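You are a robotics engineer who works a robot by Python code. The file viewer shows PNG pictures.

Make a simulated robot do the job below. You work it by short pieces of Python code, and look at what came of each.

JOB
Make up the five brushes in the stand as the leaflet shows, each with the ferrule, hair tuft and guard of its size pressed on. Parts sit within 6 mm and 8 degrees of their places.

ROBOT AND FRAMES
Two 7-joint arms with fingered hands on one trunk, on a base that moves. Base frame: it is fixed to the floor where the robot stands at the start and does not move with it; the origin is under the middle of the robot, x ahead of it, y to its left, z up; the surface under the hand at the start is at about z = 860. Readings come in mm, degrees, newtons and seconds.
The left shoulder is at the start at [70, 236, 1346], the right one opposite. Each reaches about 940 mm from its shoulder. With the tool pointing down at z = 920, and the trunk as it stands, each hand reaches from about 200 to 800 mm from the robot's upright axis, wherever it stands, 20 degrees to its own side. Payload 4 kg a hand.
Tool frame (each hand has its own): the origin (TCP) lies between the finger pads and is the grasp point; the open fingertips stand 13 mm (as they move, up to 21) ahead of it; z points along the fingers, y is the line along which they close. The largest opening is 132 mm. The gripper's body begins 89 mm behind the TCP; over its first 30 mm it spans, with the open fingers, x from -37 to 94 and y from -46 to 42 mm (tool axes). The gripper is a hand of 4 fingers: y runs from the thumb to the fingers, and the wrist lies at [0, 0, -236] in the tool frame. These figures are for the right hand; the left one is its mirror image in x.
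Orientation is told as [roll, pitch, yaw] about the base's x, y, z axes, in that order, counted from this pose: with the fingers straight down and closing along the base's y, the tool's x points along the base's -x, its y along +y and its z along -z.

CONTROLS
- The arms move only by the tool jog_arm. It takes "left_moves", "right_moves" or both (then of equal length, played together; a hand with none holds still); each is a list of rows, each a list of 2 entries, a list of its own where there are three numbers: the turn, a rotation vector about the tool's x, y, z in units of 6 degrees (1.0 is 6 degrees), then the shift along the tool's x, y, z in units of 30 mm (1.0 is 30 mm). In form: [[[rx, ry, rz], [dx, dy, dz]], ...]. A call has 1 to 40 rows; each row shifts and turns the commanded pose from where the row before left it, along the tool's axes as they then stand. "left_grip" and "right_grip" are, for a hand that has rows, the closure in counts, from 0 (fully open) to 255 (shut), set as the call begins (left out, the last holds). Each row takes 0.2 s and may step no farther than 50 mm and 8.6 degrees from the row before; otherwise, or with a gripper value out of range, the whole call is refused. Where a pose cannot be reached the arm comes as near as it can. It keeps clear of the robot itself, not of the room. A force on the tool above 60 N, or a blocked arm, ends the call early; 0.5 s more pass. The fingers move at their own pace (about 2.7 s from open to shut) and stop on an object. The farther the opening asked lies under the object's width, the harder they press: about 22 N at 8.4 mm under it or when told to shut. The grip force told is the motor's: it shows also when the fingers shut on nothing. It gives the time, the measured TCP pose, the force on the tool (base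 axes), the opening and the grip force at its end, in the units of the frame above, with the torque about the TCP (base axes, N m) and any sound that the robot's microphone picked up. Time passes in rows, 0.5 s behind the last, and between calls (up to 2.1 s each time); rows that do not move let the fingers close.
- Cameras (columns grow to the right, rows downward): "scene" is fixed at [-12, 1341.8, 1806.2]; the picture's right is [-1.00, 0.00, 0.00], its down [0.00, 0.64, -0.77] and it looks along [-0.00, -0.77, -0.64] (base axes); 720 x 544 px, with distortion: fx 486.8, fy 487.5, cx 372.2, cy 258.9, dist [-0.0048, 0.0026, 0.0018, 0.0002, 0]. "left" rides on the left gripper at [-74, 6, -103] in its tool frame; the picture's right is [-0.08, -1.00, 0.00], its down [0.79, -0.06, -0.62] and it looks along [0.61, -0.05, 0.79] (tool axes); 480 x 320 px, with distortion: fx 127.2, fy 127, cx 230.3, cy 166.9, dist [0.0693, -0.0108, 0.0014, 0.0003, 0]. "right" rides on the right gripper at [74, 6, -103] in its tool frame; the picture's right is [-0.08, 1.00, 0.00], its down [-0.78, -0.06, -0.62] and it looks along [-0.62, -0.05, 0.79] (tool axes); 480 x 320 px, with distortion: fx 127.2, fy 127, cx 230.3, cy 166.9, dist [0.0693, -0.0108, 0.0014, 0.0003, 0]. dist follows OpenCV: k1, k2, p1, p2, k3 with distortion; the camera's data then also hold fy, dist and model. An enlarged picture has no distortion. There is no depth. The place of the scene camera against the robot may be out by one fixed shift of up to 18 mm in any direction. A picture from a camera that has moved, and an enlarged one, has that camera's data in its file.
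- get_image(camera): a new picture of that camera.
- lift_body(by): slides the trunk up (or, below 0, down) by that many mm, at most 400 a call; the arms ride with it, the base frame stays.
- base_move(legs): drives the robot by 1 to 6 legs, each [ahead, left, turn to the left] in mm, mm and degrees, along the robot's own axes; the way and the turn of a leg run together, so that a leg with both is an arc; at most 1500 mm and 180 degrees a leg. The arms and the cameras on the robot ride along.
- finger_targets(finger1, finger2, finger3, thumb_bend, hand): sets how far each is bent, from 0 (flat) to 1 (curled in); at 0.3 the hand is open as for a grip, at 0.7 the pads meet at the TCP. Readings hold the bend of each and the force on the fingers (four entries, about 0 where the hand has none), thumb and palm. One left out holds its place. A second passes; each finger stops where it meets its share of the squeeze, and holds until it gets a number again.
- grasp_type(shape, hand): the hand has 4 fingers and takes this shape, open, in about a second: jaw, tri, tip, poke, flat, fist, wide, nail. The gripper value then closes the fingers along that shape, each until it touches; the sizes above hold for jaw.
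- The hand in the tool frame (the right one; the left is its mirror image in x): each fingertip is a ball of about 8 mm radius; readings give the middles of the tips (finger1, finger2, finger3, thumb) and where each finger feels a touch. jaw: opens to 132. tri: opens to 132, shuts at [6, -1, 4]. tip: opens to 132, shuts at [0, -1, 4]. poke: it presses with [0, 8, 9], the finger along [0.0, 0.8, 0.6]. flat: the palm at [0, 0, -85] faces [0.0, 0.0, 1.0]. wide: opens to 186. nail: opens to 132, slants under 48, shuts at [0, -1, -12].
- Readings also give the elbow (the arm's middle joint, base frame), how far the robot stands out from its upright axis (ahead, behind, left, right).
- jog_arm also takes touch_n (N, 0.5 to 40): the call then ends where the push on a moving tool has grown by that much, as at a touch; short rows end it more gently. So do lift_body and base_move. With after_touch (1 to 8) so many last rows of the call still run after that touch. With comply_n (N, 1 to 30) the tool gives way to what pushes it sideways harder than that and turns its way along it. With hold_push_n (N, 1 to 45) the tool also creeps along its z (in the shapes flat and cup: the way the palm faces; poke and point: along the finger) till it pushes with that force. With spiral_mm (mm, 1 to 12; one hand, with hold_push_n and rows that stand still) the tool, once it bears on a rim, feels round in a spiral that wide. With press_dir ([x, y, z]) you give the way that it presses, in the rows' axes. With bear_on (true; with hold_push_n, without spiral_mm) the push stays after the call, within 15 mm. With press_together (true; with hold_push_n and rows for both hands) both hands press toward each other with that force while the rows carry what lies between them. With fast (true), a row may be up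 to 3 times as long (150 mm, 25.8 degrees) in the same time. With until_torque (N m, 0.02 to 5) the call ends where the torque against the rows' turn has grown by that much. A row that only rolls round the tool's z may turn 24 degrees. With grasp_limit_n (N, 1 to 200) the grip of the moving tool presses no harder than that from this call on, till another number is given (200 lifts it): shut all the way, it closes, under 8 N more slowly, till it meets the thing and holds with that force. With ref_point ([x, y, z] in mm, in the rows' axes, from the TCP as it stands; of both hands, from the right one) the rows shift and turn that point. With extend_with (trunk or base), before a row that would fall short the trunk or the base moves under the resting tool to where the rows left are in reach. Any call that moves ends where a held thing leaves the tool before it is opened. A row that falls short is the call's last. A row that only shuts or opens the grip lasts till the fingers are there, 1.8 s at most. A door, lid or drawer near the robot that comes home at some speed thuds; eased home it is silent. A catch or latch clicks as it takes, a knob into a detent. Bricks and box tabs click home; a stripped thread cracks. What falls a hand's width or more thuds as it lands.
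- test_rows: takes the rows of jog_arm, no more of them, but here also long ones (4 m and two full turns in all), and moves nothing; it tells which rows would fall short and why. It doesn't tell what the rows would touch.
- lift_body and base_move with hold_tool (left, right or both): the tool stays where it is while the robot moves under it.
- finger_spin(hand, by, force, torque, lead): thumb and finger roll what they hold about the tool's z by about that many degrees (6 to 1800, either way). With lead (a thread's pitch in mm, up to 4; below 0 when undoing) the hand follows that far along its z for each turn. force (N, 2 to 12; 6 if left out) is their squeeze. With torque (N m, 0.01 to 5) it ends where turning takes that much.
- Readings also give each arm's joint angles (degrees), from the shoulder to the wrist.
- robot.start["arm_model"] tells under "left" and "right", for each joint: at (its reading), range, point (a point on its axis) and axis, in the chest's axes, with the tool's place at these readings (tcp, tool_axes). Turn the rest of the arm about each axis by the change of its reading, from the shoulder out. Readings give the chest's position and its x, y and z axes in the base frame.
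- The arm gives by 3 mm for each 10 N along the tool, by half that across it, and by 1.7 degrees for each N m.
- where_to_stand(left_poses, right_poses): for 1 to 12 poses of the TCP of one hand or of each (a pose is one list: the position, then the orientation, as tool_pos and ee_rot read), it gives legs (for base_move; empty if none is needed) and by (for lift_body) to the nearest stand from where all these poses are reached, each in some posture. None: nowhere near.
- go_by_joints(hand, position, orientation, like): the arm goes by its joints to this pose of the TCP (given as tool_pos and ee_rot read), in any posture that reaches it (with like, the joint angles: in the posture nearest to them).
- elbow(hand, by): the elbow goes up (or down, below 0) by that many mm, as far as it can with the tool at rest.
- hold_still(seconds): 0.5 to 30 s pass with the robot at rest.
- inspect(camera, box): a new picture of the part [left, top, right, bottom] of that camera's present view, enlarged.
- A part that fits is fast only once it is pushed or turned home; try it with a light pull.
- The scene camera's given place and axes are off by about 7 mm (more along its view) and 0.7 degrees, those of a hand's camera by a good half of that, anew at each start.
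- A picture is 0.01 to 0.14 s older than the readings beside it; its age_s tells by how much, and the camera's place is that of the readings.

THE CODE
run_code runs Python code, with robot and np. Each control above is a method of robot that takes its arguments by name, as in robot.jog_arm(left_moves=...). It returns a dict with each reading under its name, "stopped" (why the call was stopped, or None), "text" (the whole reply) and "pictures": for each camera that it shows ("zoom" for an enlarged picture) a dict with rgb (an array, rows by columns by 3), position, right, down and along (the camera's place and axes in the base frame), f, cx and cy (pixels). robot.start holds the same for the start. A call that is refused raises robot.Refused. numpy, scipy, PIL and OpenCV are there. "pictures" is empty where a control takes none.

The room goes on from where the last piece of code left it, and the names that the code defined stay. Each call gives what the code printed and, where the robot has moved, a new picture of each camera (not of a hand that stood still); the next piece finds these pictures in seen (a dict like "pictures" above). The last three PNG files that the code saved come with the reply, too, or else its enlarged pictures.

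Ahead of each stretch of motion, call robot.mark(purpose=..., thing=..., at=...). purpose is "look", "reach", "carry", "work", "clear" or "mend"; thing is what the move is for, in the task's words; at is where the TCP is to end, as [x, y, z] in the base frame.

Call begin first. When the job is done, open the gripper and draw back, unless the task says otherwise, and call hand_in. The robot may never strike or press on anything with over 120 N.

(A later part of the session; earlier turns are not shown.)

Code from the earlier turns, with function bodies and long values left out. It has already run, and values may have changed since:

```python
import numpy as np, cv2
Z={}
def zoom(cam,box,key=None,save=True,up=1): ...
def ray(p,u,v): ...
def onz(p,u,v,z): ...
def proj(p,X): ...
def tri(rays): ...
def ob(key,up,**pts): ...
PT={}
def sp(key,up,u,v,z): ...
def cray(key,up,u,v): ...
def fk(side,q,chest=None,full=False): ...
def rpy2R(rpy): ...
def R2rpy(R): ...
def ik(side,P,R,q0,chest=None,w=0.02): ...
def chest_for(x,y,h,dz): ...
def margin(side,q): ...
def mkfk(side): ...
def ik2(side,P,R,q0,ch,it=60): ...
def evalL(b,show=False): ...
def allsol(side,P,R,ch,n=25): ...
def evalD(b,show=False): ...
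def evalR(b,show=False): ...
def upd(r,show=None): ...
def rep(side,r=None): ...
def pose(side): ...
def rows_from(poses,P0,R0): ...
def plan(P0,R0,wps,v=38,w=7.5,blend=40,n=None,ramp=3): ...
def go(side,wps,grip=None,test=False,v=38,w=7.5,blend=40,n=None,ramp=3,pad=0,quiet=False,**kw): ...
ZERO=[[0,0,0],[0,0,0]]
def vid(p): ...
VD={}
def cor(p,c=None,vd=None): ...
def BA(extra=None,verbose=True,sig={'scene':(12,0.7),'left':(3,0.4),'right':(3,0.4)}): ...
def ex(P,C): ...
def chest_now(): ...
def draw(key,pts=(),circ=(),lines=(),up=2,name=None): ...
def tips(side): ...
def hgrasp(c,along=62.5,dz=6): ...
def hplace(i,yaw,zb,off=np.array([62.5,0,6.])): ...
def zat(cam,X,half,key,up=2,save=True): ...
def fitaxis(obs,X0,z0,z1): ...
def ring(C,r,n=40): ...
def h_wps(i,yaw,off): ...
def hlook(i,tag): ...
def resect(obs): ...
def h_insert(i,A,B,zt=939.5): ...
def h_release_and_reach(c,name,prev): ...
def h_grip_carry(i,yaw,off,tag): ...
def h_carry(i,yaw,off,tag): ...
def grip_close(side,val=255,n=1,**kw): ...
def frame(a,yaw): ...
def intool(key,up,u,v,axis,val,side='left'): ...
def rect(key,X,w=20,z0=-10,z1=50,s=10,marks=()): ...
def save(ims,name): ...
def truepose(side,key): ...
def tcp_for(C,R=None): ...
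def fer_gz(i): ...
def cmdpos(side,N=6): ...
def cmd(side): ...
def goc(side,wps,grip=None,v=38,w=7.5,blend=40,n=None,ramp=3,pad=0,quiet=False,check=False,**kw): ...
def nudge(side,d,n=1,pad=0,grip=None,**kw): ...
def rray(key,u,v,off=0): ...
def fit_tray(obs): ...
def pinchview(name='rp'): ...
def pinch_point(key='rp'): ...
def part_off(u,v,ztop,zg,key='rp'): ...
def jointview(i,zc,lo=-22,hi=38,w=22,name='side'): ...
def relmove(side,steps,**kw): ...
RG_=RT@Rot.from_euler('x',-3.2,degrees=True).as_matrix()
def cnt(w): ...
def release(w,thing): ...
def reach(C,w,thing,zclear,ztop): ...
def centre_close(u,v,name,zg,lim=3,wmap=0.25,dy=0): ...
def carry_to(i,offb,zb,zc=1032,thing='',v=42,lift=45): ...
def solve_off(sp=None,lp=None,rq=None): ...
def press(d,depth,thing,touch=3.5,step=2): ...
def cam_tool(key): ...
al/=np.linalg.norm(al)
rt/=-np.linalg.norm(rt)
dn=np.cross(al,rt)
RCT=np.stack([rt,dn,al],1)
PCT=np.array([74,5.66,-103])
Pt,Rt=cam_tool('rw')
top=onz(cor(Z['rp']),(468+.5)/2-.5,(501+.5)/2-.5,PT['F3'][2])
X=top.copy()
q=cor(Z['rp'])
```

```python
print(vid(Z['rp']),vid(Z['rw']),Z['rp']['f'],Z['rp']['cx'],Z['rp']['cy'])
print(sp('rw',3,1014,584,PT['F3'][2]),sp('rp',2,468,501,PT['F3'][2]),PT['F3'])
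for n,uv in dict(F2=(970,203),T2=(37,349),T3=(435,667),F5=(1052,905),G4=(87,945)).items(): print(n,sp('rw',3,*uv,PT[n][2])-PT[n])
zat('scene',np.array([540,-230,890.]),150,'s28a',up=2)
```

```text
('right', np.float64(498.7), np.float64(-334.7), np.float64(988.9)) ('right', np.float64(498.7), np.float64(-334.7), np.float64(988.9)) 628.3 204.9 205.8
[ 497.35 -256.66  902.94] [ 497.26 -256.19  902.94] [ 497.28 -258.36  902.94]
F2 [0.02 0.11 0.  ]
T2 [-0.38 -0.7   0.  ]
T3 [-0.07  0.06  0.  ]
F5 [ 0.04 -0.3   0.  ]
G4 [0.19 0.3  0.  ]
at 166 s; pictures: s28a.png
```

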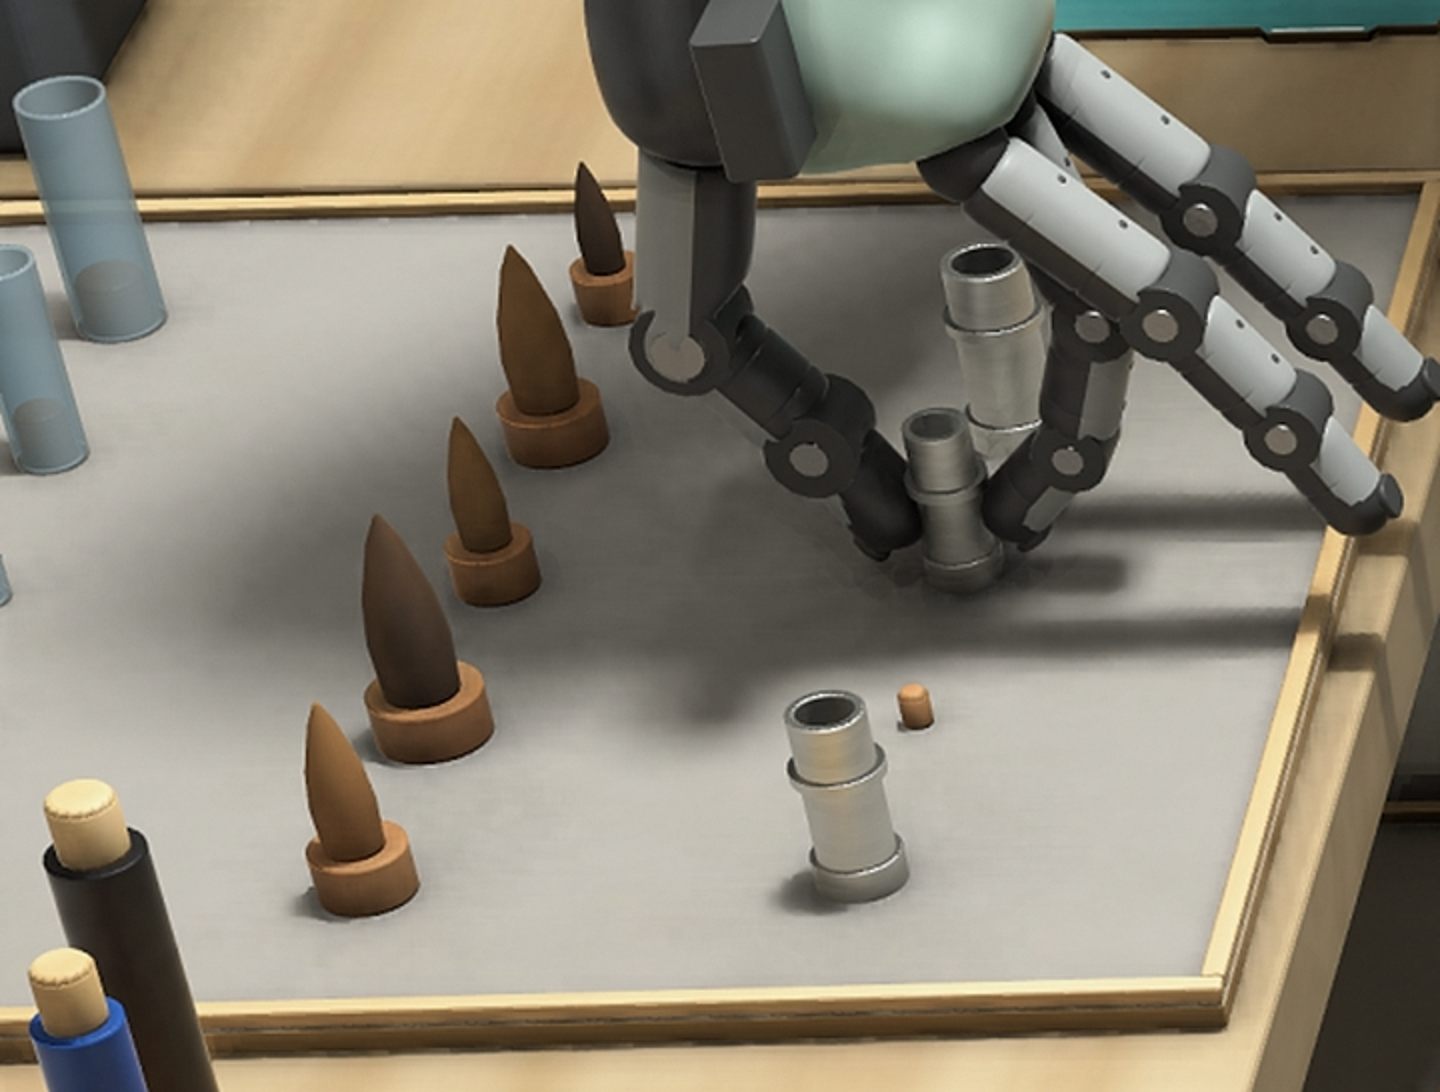

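```python
old=Z['rp']['rgb'].copy()
r=upd(robot.hold_still(seconds=1.5),'right');print(r.get('right_touch'),r.get('right_mean force'))
pinchview()
def shift_in(a,b,box):
    x0,y0,x1,y1=box;g=lambda i:cv2.cvtColor(i,cv2.COLOR_RGB2GRAY).astype(np.float32)
    A=g(a)[y0:y1,x0:x1];B=g(b)[y0-12:y1+12,x0-12:x1+12]
    m=cv2.matchTemplate(B,A,cv2.TM_CCOEFF_NORMED);j,i=np.unravel_index(m.argmax(),m.shape)
    f=lambda a,b,c:(a-c)/(2*(a-2*b+c))
    return (i-12+f(*m[j,i-1:i+2]),j-12+f(*m[j-1:j+2,i]),m.max())
print(shift_in(old,Z['rp']['rgb'],(195,220,273,280)))
```

```text
t=167.1 right pos [498.2, -260.7, 887.0] rot [3.3, 0.0, 90.0] F [0.0, 0.4, 0.0] T [-0.02, 0.0, 0.02] gap 9.6 grip 3.1
    q [86.6, 74.5, -123.8, 104.6, -56.4, -7.5, -46.5] elbow [352.5, -417.9, 1371.4] tips [[23.2, 91.0, -2.8], [-0.1, 13.4, 4.8], [-22.4, 90.1, -3.2], [0.4, -13.7, 2.4]] ff [0.1, 2.8, 0.1, 0.1, 2.7, 0.2]
[None, [-2.3, 6.5, 4.8], None, [-2.3, -7.5, 4.0]] [-0.37, -0.17, 0.1]
(np.float64(0.04670633375644684), np.float64(0.14014936983585358), np.float32(0.98441344))
at 167 s; pictures: scene, rp.png
```

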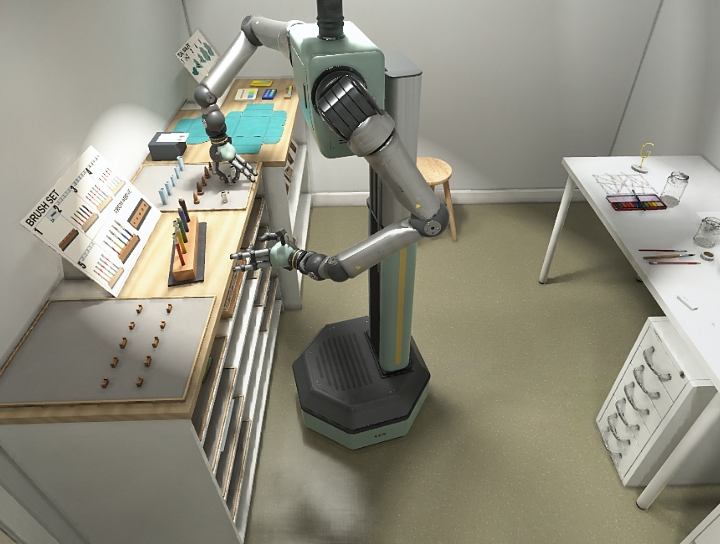

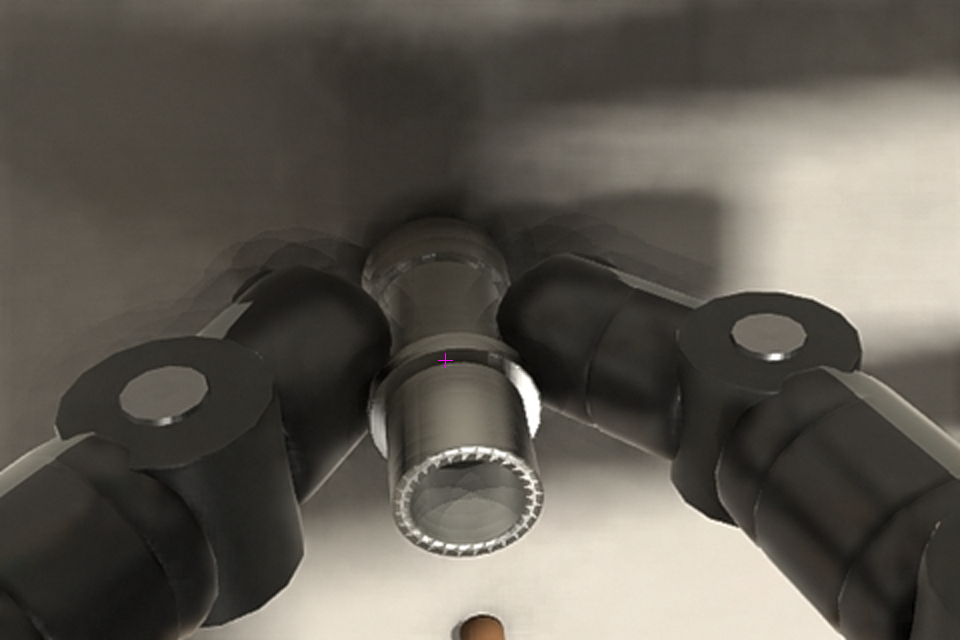

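```python
PUV=np.array([444.,354.]);PINCH=np.array([0.,0.2,4.4])
old=Z['rp']['rgb'].copy()
Pc=cmd('right')[0]
r=carry_to(3,np.array([-0.3,2.0,866.5-886.6]),1000.5,thing='ferrule for the green brush')
pinchview();print(shift_in(old,Z['rp']['rgb'],(195,220,273,280)))
jointview(3,996)
```

```text
t=171.2 right pos [547.5, 142.0, 1021.6] rot [3.3, 0.1, 90.0] F [-0.3, -0.5, 0.7] T [0.01, 0.01, 0.0] gap 9.6 grip 3.2
    q [98.1, 17.9, -112.5, 90.7, -70.0, 10.6, -1.5] elbow [498.4, -118.5, 1427.6] tips [[23.2, 91.0, -2.8], [-0.1, 13.4, 4.8], [-22.4, 90.1, -3.2], [0.4, -13.7, 2.4]] ff [0.0, 2.5, 0.0, 0.0, 2.6, 0.1]
T [ 545.22  142.32 1020.6 ]
(np.float64(-0.3695726990699768), np.float64(-0.6421961486339569), np.float32(0.63005656))
at 171 s; pictures: scene, right, left, rp.png, side.png
```

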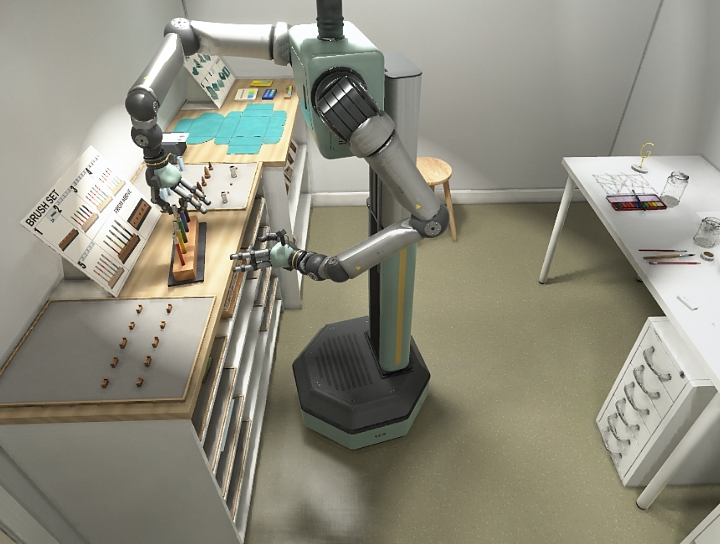

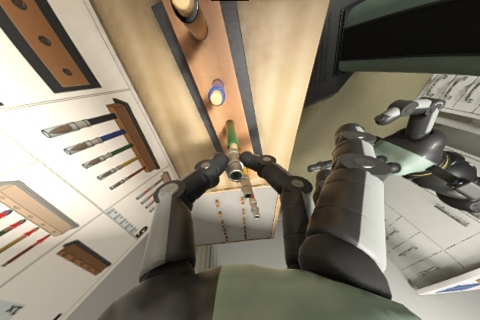

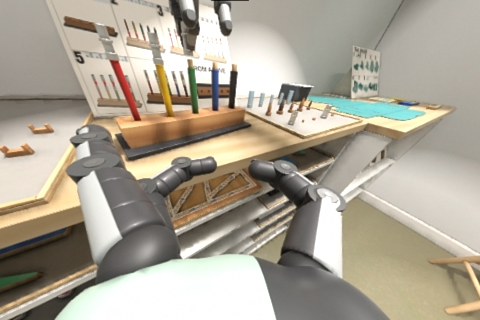

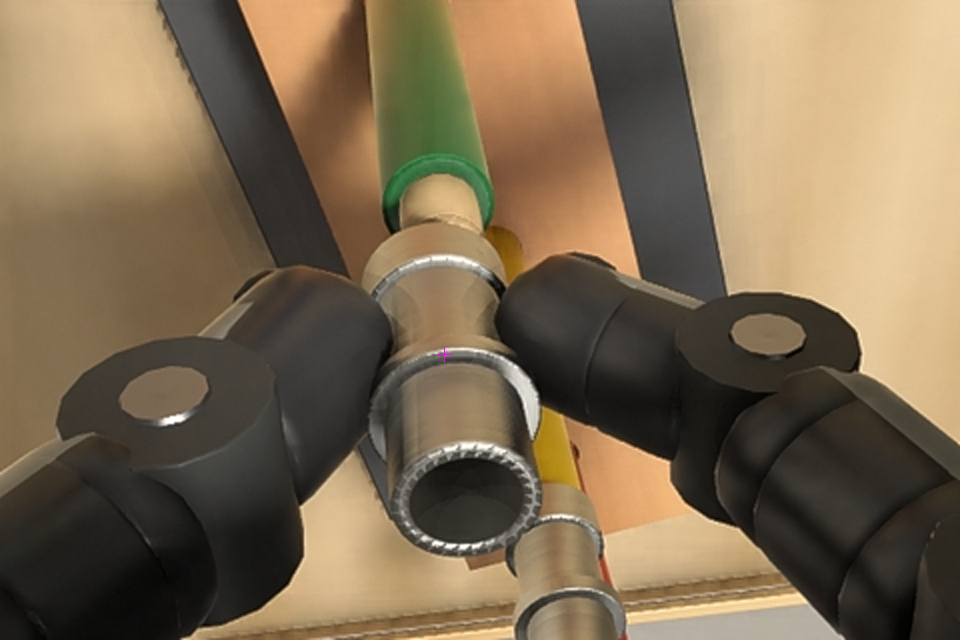

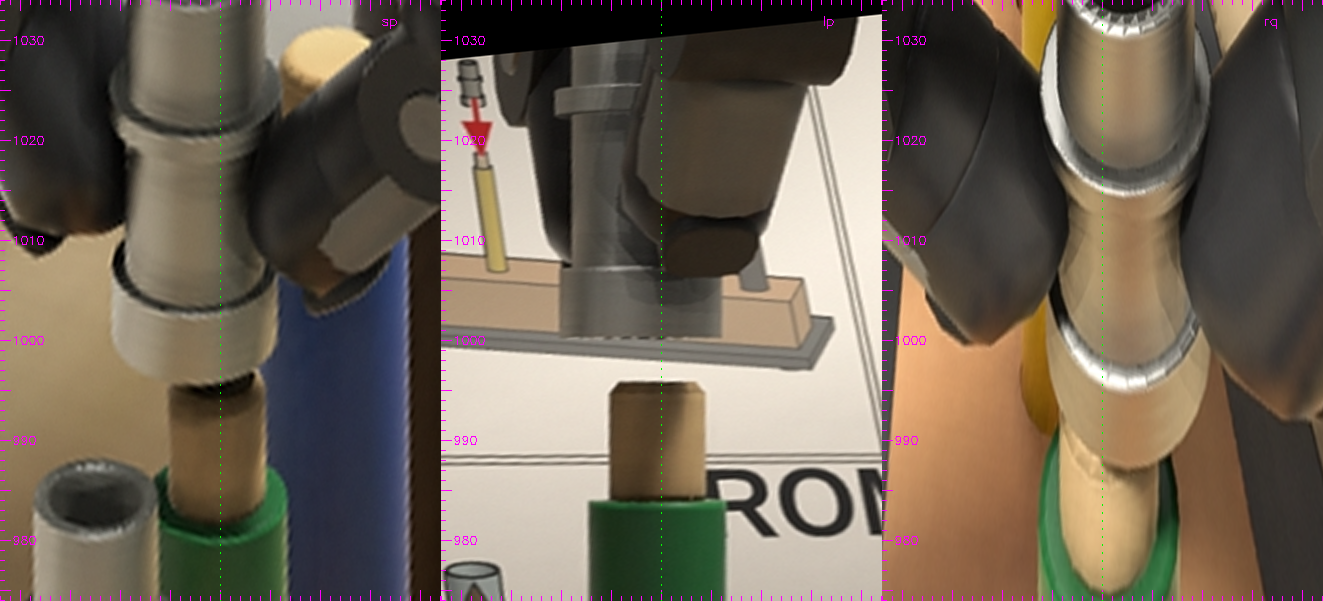

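```python
d=solve_off(-23,-17,19.5); print(d)
print(pose('right'))
```

```text
part off by [1.9  1.24] res [ 0.05 -0.02  0.04]
[-1.9  -1.24  0.  ]
(array([ 547.5,  142. , 1021.6]), array([[-0.  , -1.  , -0.06],
       [-1.  ,  0.  , -0.  ],
       [ 0.  ,  0.06, -1.  ]]))
at 171 s; pictures: none, as the robot has not moved
```

```python
r=press(d,16.5,'ferrule for the green brush'); jointview(3,990,lo=-15,hi=42)
```

```text
t=174.0 right pos [543.9, 140.2, 1000.5] rot [3.2, 0.1, 90.0] F [1.1, -0.4, 2.6] T [0.02, 0.0, -0.01] gap 9.6 grip 3.3
    q [96.2, 17.6, -114.3, 90.5, -67.6, 8.8, -1.4] elbow [500.2, -117.1, 1418.2] tips [[23.2, 91.0, -2.8], [-0.3, 11.3, 3.9], [-22.4, 90.1, -3.2], [-0.5, -13.0, 2.8]] ff [0.0, 1.7, 0.0, 0.0, 2.1, 0.2]
    touch [None, [-2.8, 5.1, 5.8], None, [-2.9, -5.6, 5.5]] meanF None []
[544.48 140.68 998.67]
at 174 s; pictures: scene, right, left, side.png
```

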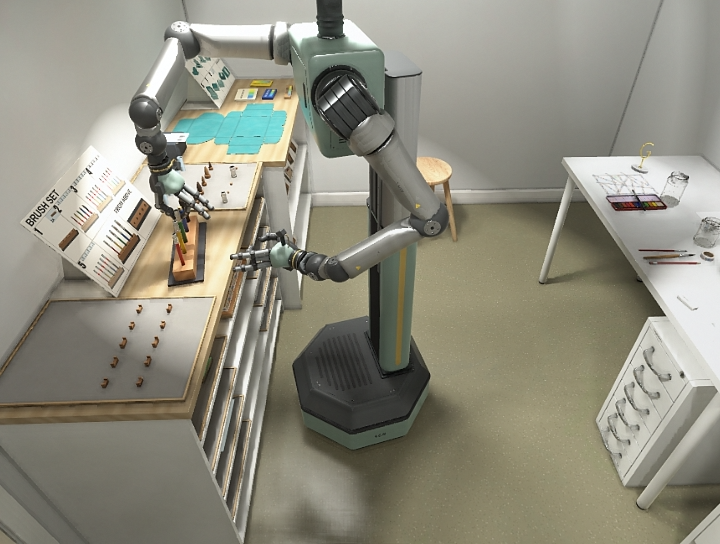

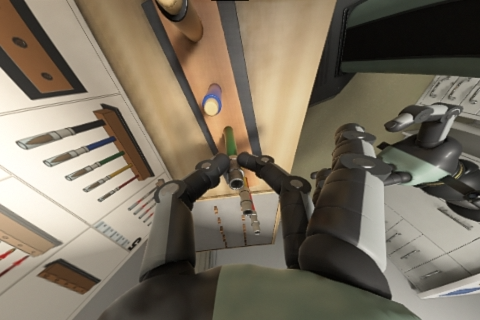

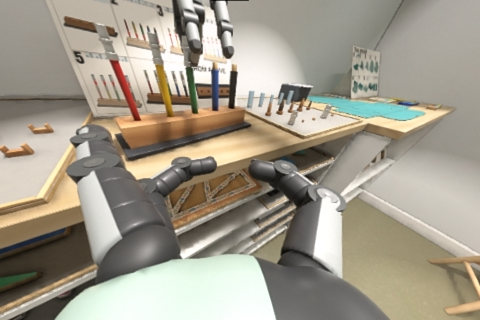

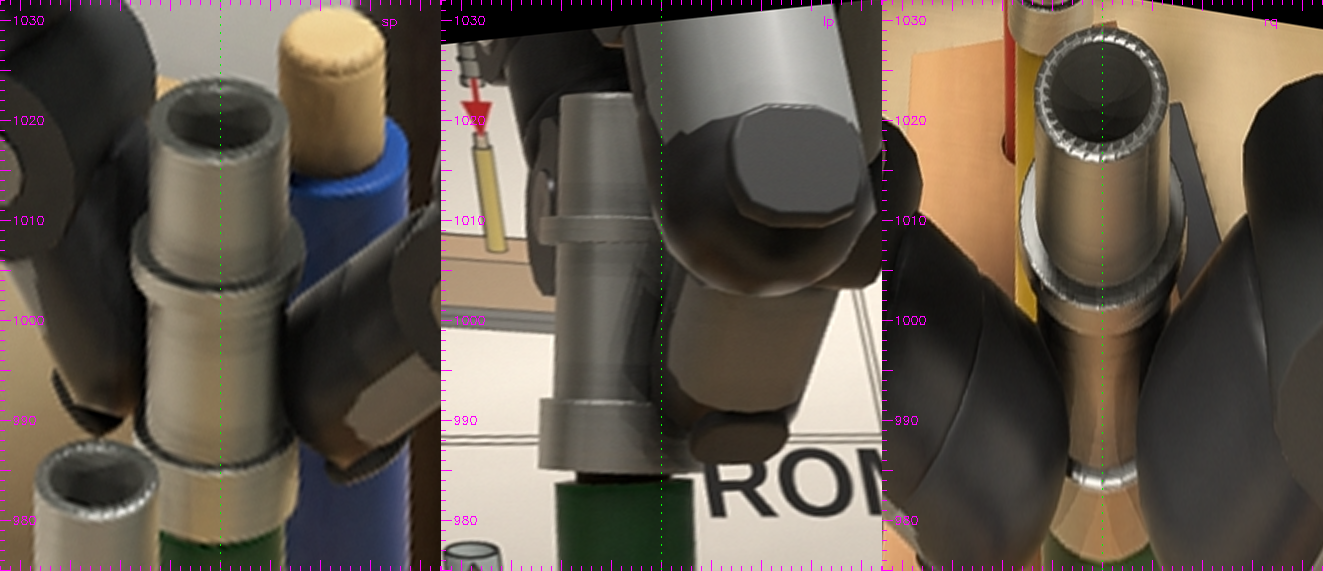

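```python
robot.mark(purpose='work',thing='ferrule for the green brush',at=[544.5,141,996])
r=relmove('right',[[0.3,0.6,-1.5],[0,0,-1.5],[0,0,-1.5]],touch_n=5); print(r['text']); jointview(3,990,lo=-15,hi=42)
```

```text
t=175.1 right pos [546.4, 139.5, 995.6] rot [3.3, 0.1, 90.0] F [-0.2, -1.8, 2.2] T [0.01, 0.03, 0.0] gap 10.3 grip 2.7
    q [95.6, 17.4, -114.5, 89.8, -67.3, 8.6, -1.7] elbow [498.9, -116.7, 1415.9] tips [[23.2, 91.0, -2.8], [-0.3, 11.3, 3.9], [-22.4, 90.1, -3.2], [-0.5, -13.0, 2.8]] ff [0.1, 2.7, 0.0, 0.1, 2.7, 0.0]
    touch [None, [-2.2, 6.9, 4.0], None, [-3.0, -6.2, 2.9]] meanF None []
t: 175.1
left_tool_pos: [327.7, 174.0, 923.4]
left_ee_rot: [-121.6, -89.8, 92.0]
left_contact_force: [0.5, -0.4, -1.0]
left_ft_torque: [-0.02, 0.01, 0.01]
left_finger_gap: 27.8
left_finger_force: 0.1
left_shape: nail
left_bend: [0.01, 0.66, 0.01, 0.5]
left_finger forces: [0.0, 0.0, 0.0, 0.1, 0.0, 0.0]
left_fingertips: [[-23.1, 101.8, -11.4], [-0.1, 22.1, -10.3], [22.8, 102.2, -12.0], [-0.3, -23.4, -12.6]]
left_joint angles: [-38.2, 10.0, -9.5, 102.5, -35.3, 23.6, 76.6]
left_elbow: [-172.8, 318.7, 1105.9]
right_tool_pos: [546.4, 139.5, 995.6]
right_ee_rot: [3.3, 0.1, 90.0]
right_contact_force: [-0.2, -1.8, 2.2]
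right_ft_torque: [0.01, 0.03, 0.0]
right_finger_gap: 10.3
right_finger_force: 2.7
right_shape: tip
right_bend: [0.13, 0.68, 0.13, 0.67]
right_finger forces: [0.1, 2.7, 0.0, 0.1, 2.7, 0.0]
right_fingertips: [[23.2, 91.0, -2.8], [-0.3, 11.3, 3.9], [-22.4, 90.1, -3.2], [-0.5, -13.0, 2.8]]
right_touch: [-, [-2.2, 6.9, 4.0], -, [-3.0, -6.2, 2.9]]
right_joint angles: [95.6, 17.4, -114.5, 89.8, -67.3, 8.6, -1.7]
right_elbow: [498.9, -116.7, 1415.9]
right joints allow a turn about the tool's z of: [180.0, -180.0]
trunk travel left (down, up): [-873.0, 67.0]
robot x, y, heading: [20.0, 75.8, 16.0]
stands out: [587.0, 288.0, 353.0, 389.0]
chest position: [21.4, 71.7, 1396.0]
chest axes: [[0.962, 0.2732, -0.0018], [-0.2732, 0.962, 0.0001], [0.0018, 0.0004, 1.0]]
at 175 s; pictures: scene, right, left, side.png
```

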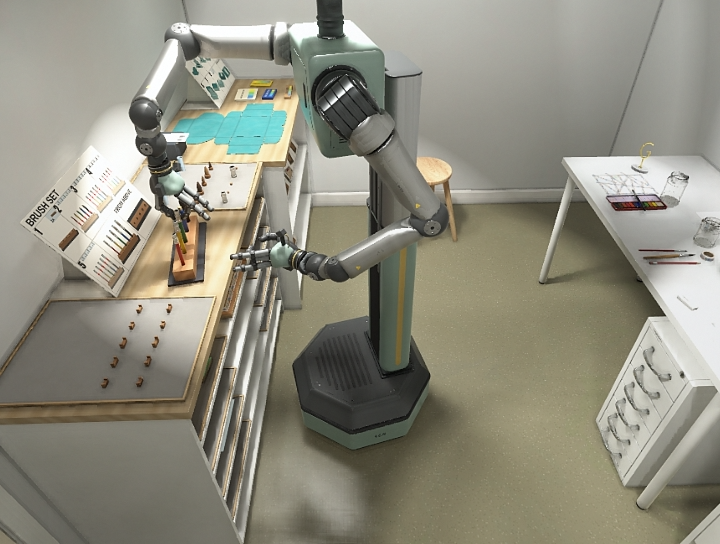

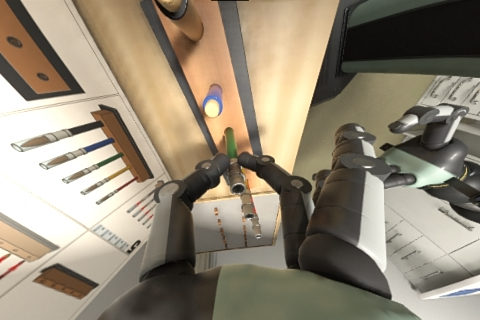

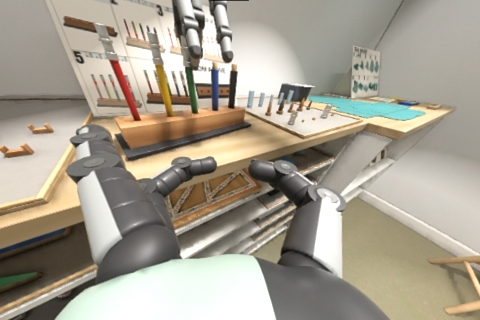

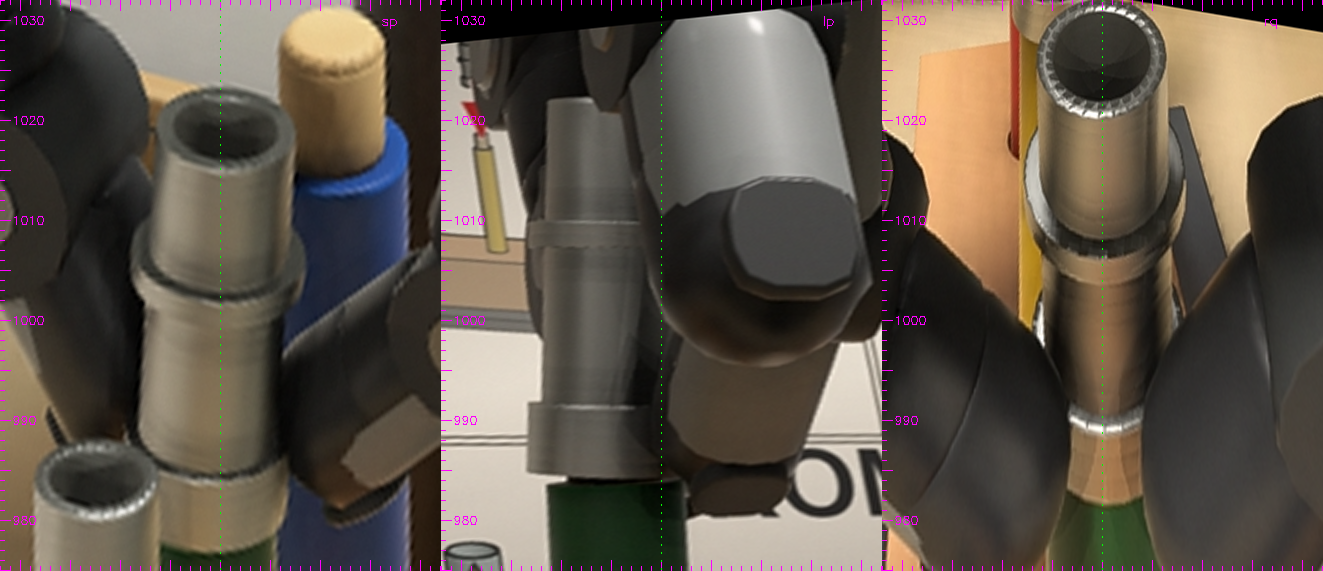

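```python
robot.mark(purpose='work',thing='ferrule for the green brush',at=[544.5,141,992])
r=relmove('right',[[0,0,0],[0,0,0],[0,0,-1],[0,0,-1],[0,0,-1]],grip=255,grasp_limit_n=8,touch_n=6); jointview(3,990,lo=-15,hi=42); print(cmd('right')[0])
```

```text
t=176.4 right pos [545.8, 138.8, 991.6] rot [3.3, 0.2, 90.0] F [0.4, -5.5, 3.6] T [-0.03, -0.05, 0.03] gap 6.9 grip 7.6
    q [95.4, 17.3, -114.7, 89.5, -67.2, 8.5, -2.0] elbow [498.4, -115.3, 1414.3] tips [[22.5, 79.3, 3.6], [-0.1, 7.8, 2.8], [-23.2, 77.0, 3.2], [0.1, -9.6, 1.9]] ff [0.0, 5.7, 0.0, 0.1, 5.7, 0.0]
    touch [None, [-5.3, 4.0, 3.3], None, [-3.9, -3.8, 1.9]] meanF None []
[545.1  141.08 991.4 ]
at 176 s; pictures: scene, right, side.png
```

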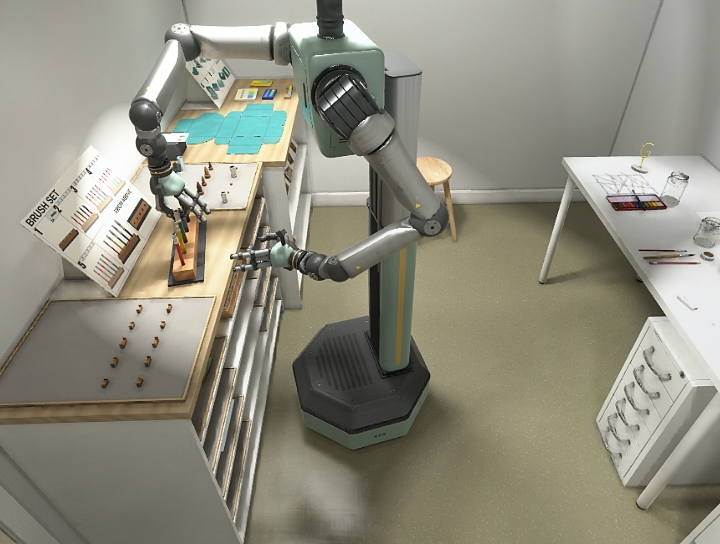

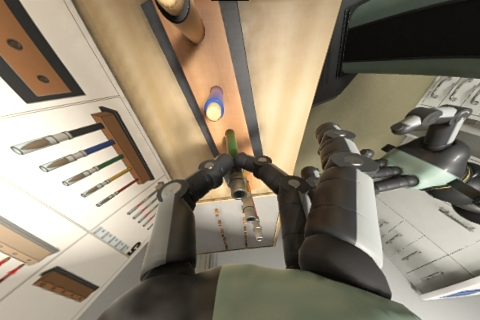

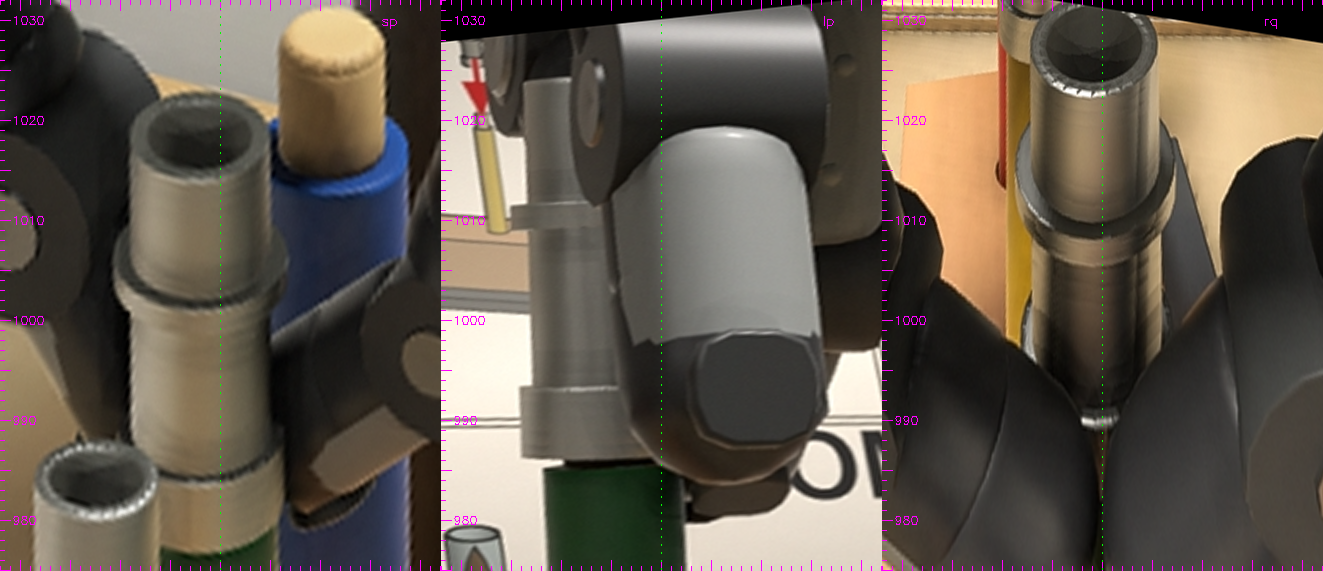

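```python
robot.mark(purpose='mend',thing='ferrule for the green brush',at=[544.5,144.8,1019])
upd(robot.jog_arm(right_moves=[ZERO],right_grip=cnt(27),grasp_limit_n=3))
T=tcp_for([544.9,144.3,1015.0]); T[0]-=1.0; print(T)
r=goc('right',[(T,RG_)],v=12,pad=1)
pinchview(); jointview(3,990,lo=-15,hi=42)
```

```text
[ 544.35  144.3  1019.38]
t=180.5 right pos [544.7, 144.3, 1020.6] rot [3.3, 0.1, 90.0] F [-0.8, 0.1, -0.2] T [0.03, -0.02, 0.0] gap 28.1 grip 0.0
    q [97.8, 17.7, -112.8, 90.9, -69.5, 10.2, -1.1] elbow [498.1, -118.9, 1430.8] tips [[22.6, 101.9, -10.5], [-0.2, 21.1, 4.8], [-22.0, 101.1, -10.2], [0.1, -23.2, 3.0]] ff [0.1, 0.1, 0.0, 0.0, 0.0, 0.0]
at 180 s; pictures: scene, right, rp.png, side.png
```

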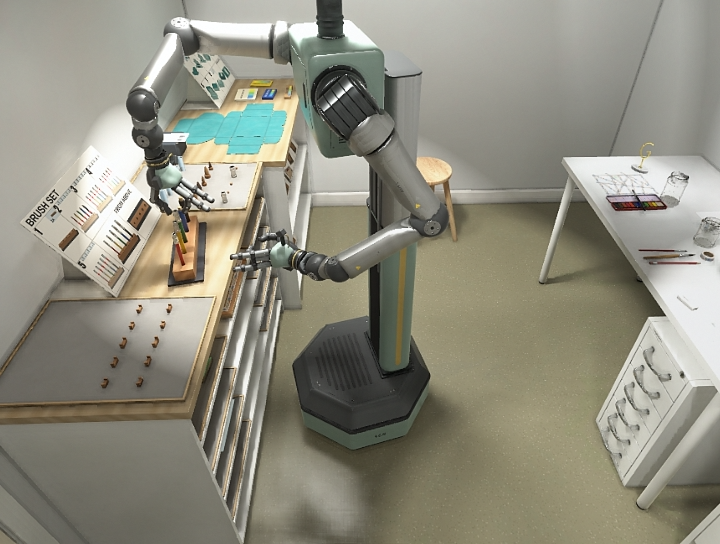

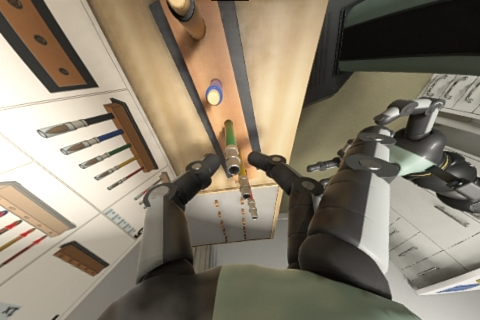

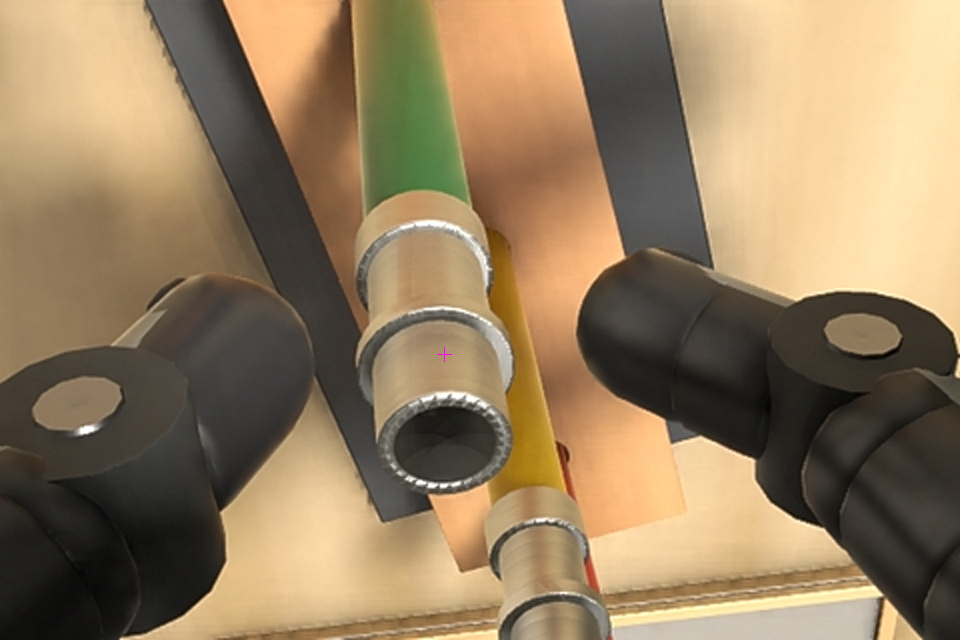

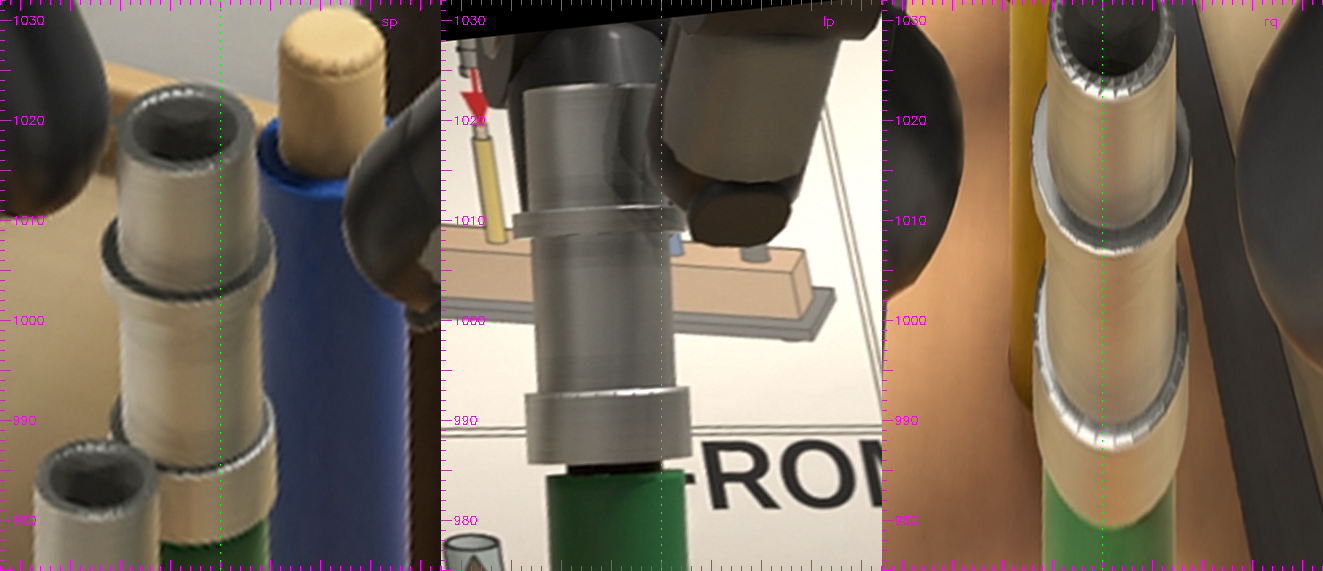

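```python
print(part_off(445,443,1022,1015)); print(cmd('right')[0])
```

```text
offset [ 0.86  6.34 -0.24] cmd-read [-0.43  0.19 -1.4 ] | by map None
[ 0.86  6.34 -0.24]
[ 544.27  144.49 1019.2 ]
at 180 s; pictures: scene
```

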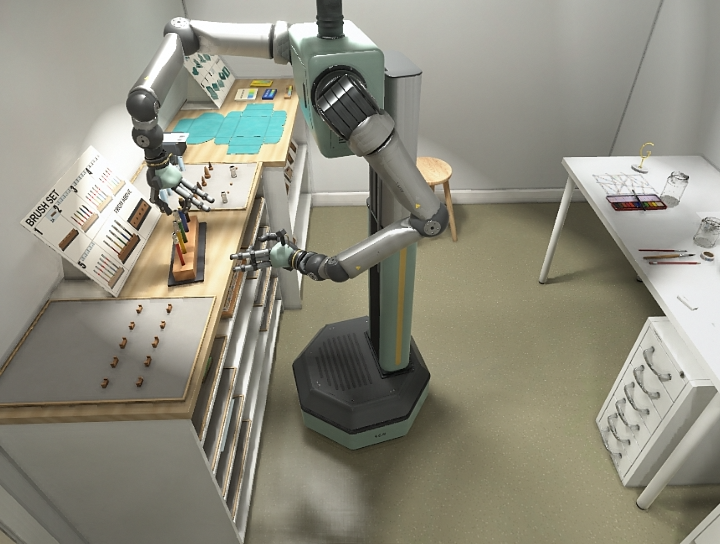

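```python
robot.mark(purpose='mend',thing='ferrule for the green brush',at=[545.2,150.5,1019])
r=nudge('right',[0.8,6.0,-0.3],n=1,pad=7,grip=255,grasp_limit_n=3)
pinchview(); jointview(3,990,lo=-15,hi=42)
```

```text
t=182.2 right pos [547.0, 148.9, 1021.6] rot [3.3, 0.1, 90.0] F [1.2, 0.1, 1.0] T [-0.03, 0.0, 0.0] gap 9.1 grip 2.9
    q [97.6, 16.6, -112.7, 89.6, -69.6, 10.6, -1.3] elbow [497.7, -112.3, 1426.8] tips [[23.4, 96.2, -7.3], [-0.6, 12.7, 5.6], [-22.4, 96.1, -7.0], [0.6, -14.6, 3.6]] ff [0.0, 3.3, 0.1, 0.0, 3.3, 0.0]
    touch [None, [-0.1, 6.0, 5.9], None, [-0.4, -7.6, 5.4]]
at 182 s; pictures: scene, right, left, rp.png, side.png
```

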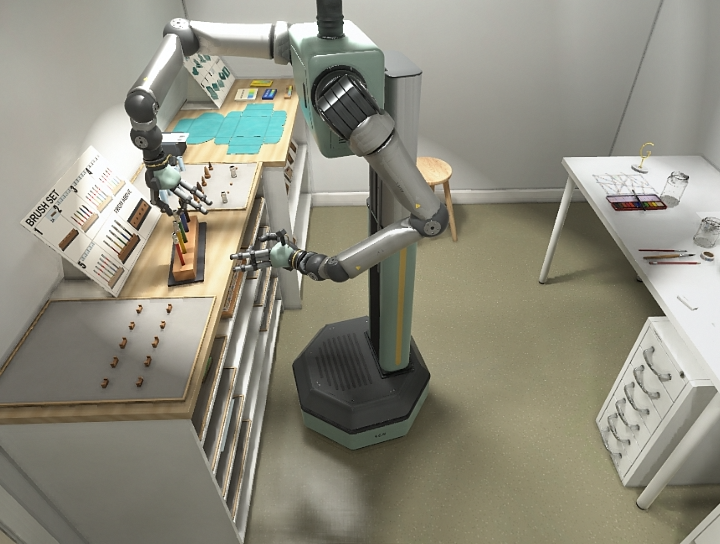

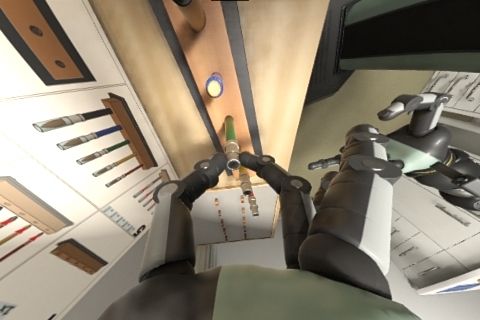

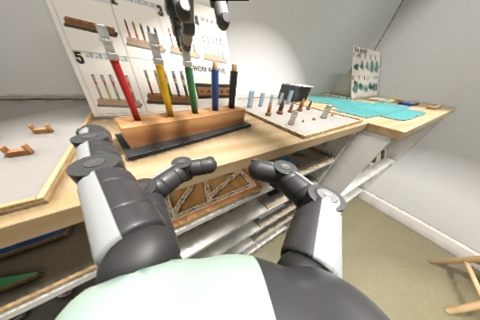

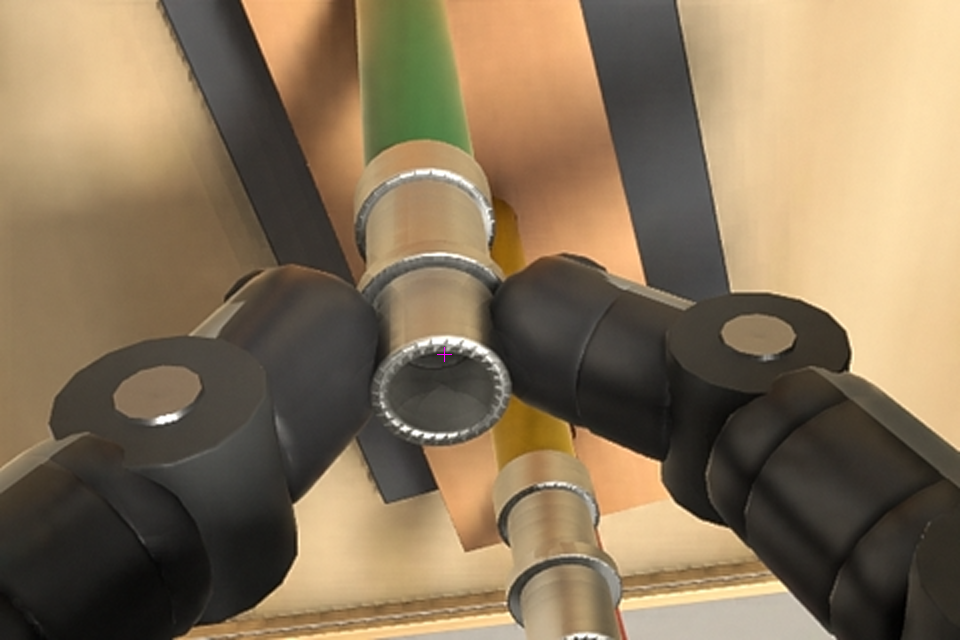

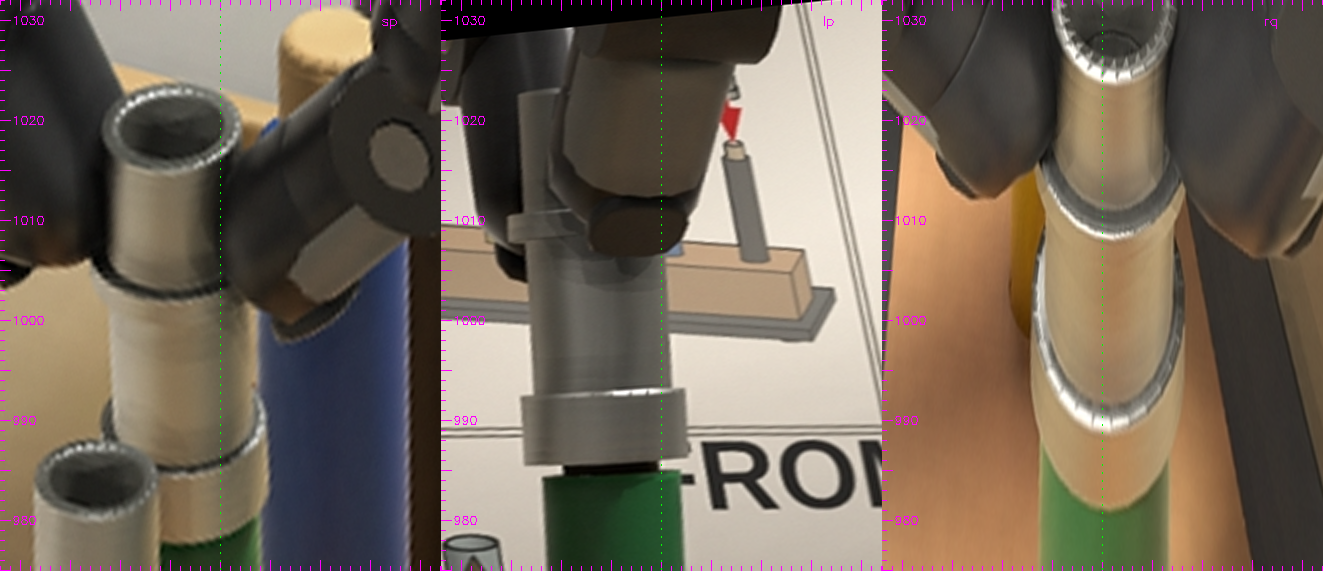

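```python
robot.mark(purpose='work',thing='ferrule for the green brush',at=[543,146,1013])
r=relmove('right',[[-1.8,-2,-0.5],[-1.7,-2,-0.5]]+[[0,0,-1.5]]*4,touch_n=6); jointview(3,990,lo=-15,hi=42); print(cmd('right')[0])
```

```text
STOPPED: stopped in row 6 (right hand): the force on the tool changed by as much as was asked; the commanded pose now lies on the row's line, as far along as the tool got
t=184.1 right pos [541.9, 147.2, 1018.1] rot [3.2, 0.0, 90.0] F [0.0, 0.1, 2.5] T [0.02, -0.04, 0.05] gap 9.1 grip 3.2
    q [97.4, 17.3, -112.6, 90.8, -69.6, 9.9, -0.8] elbow [500.3, -115.4, 1423.9] tips [[22.8, 93.0, -4.2], [-0.6, 12.7, 5.6], [-22.4, 96.1, -7.0], [0.6, -14.6, 3.6]] ff [0.0, 3.6, 0.0, 0.0, 4.0, 0.0]
    touch [None, [0.2, 6.2, 6.4], None, [0.1, -8.0, 7.9]] meanF None ['heard: snap']
[ 542.14  146.47 1016.45]
at 184 s; pictures: scene, right, side.png
```

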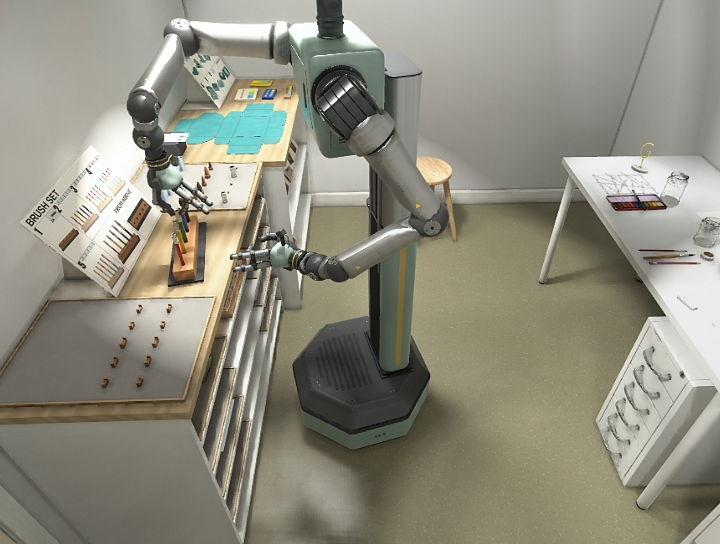

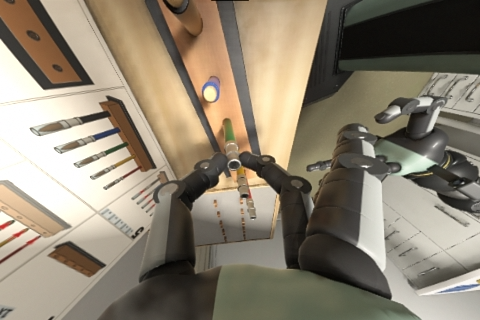

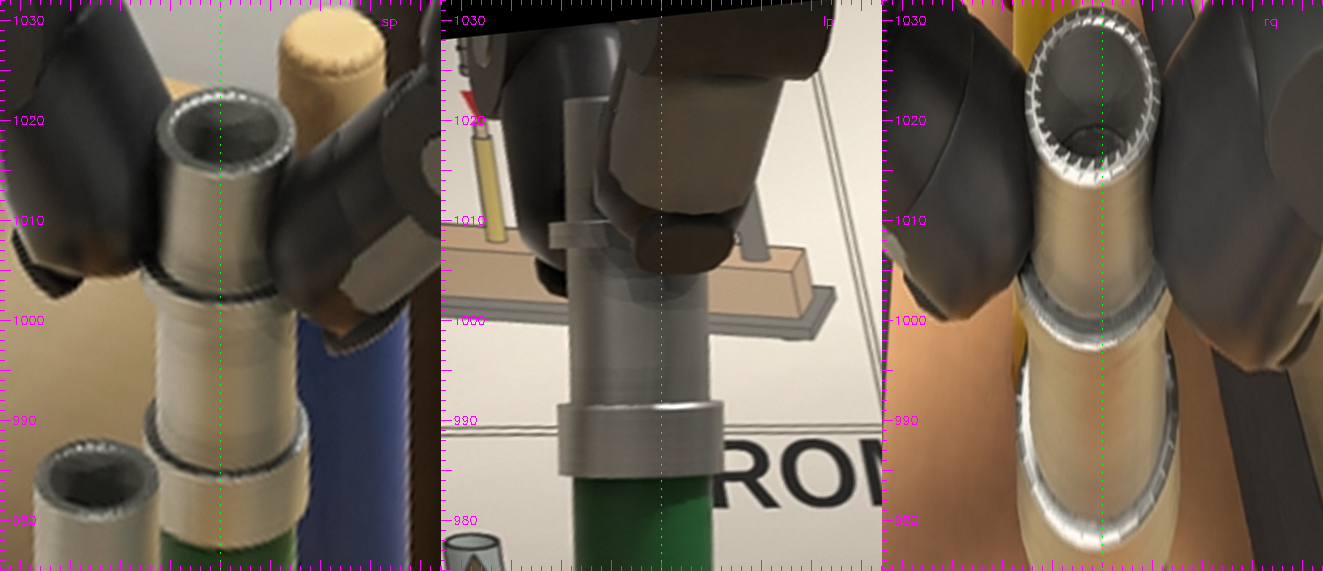

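```python
release(31,'ferrule for the green brush')
C=PT['F5'].copy();C[2]-=7.0
r=reach(C,31,'ferrule for the blue brush',1048,910)
```

```text
t=189.2 right pos [493.9, -139.6, 900.0] rot [2.9, -0.3, 90.0] F [-0.4, 0.3, 0.1] T [-0.05, -0.01, 0.02] gap 30.1 grip 0.1
    q [87.6, 59.8, -123.0, 111.0, -58.3, -10.4, -26.2] elbow [420.3, -357.5, 1368.0] tips [[23.3, 97.9, -8.2], [0.3, 23.8, 4.8], [-23.3, 102.1, -12.1], [-0.3, -25.4, 4.8]] ff [0.0, 0.0, 0.0, 0.0, 0.1, 0.0]
T [ 494.06 -138.77  903.2 ]
at 189 s; pictures: scene, right, left, rp.png
```

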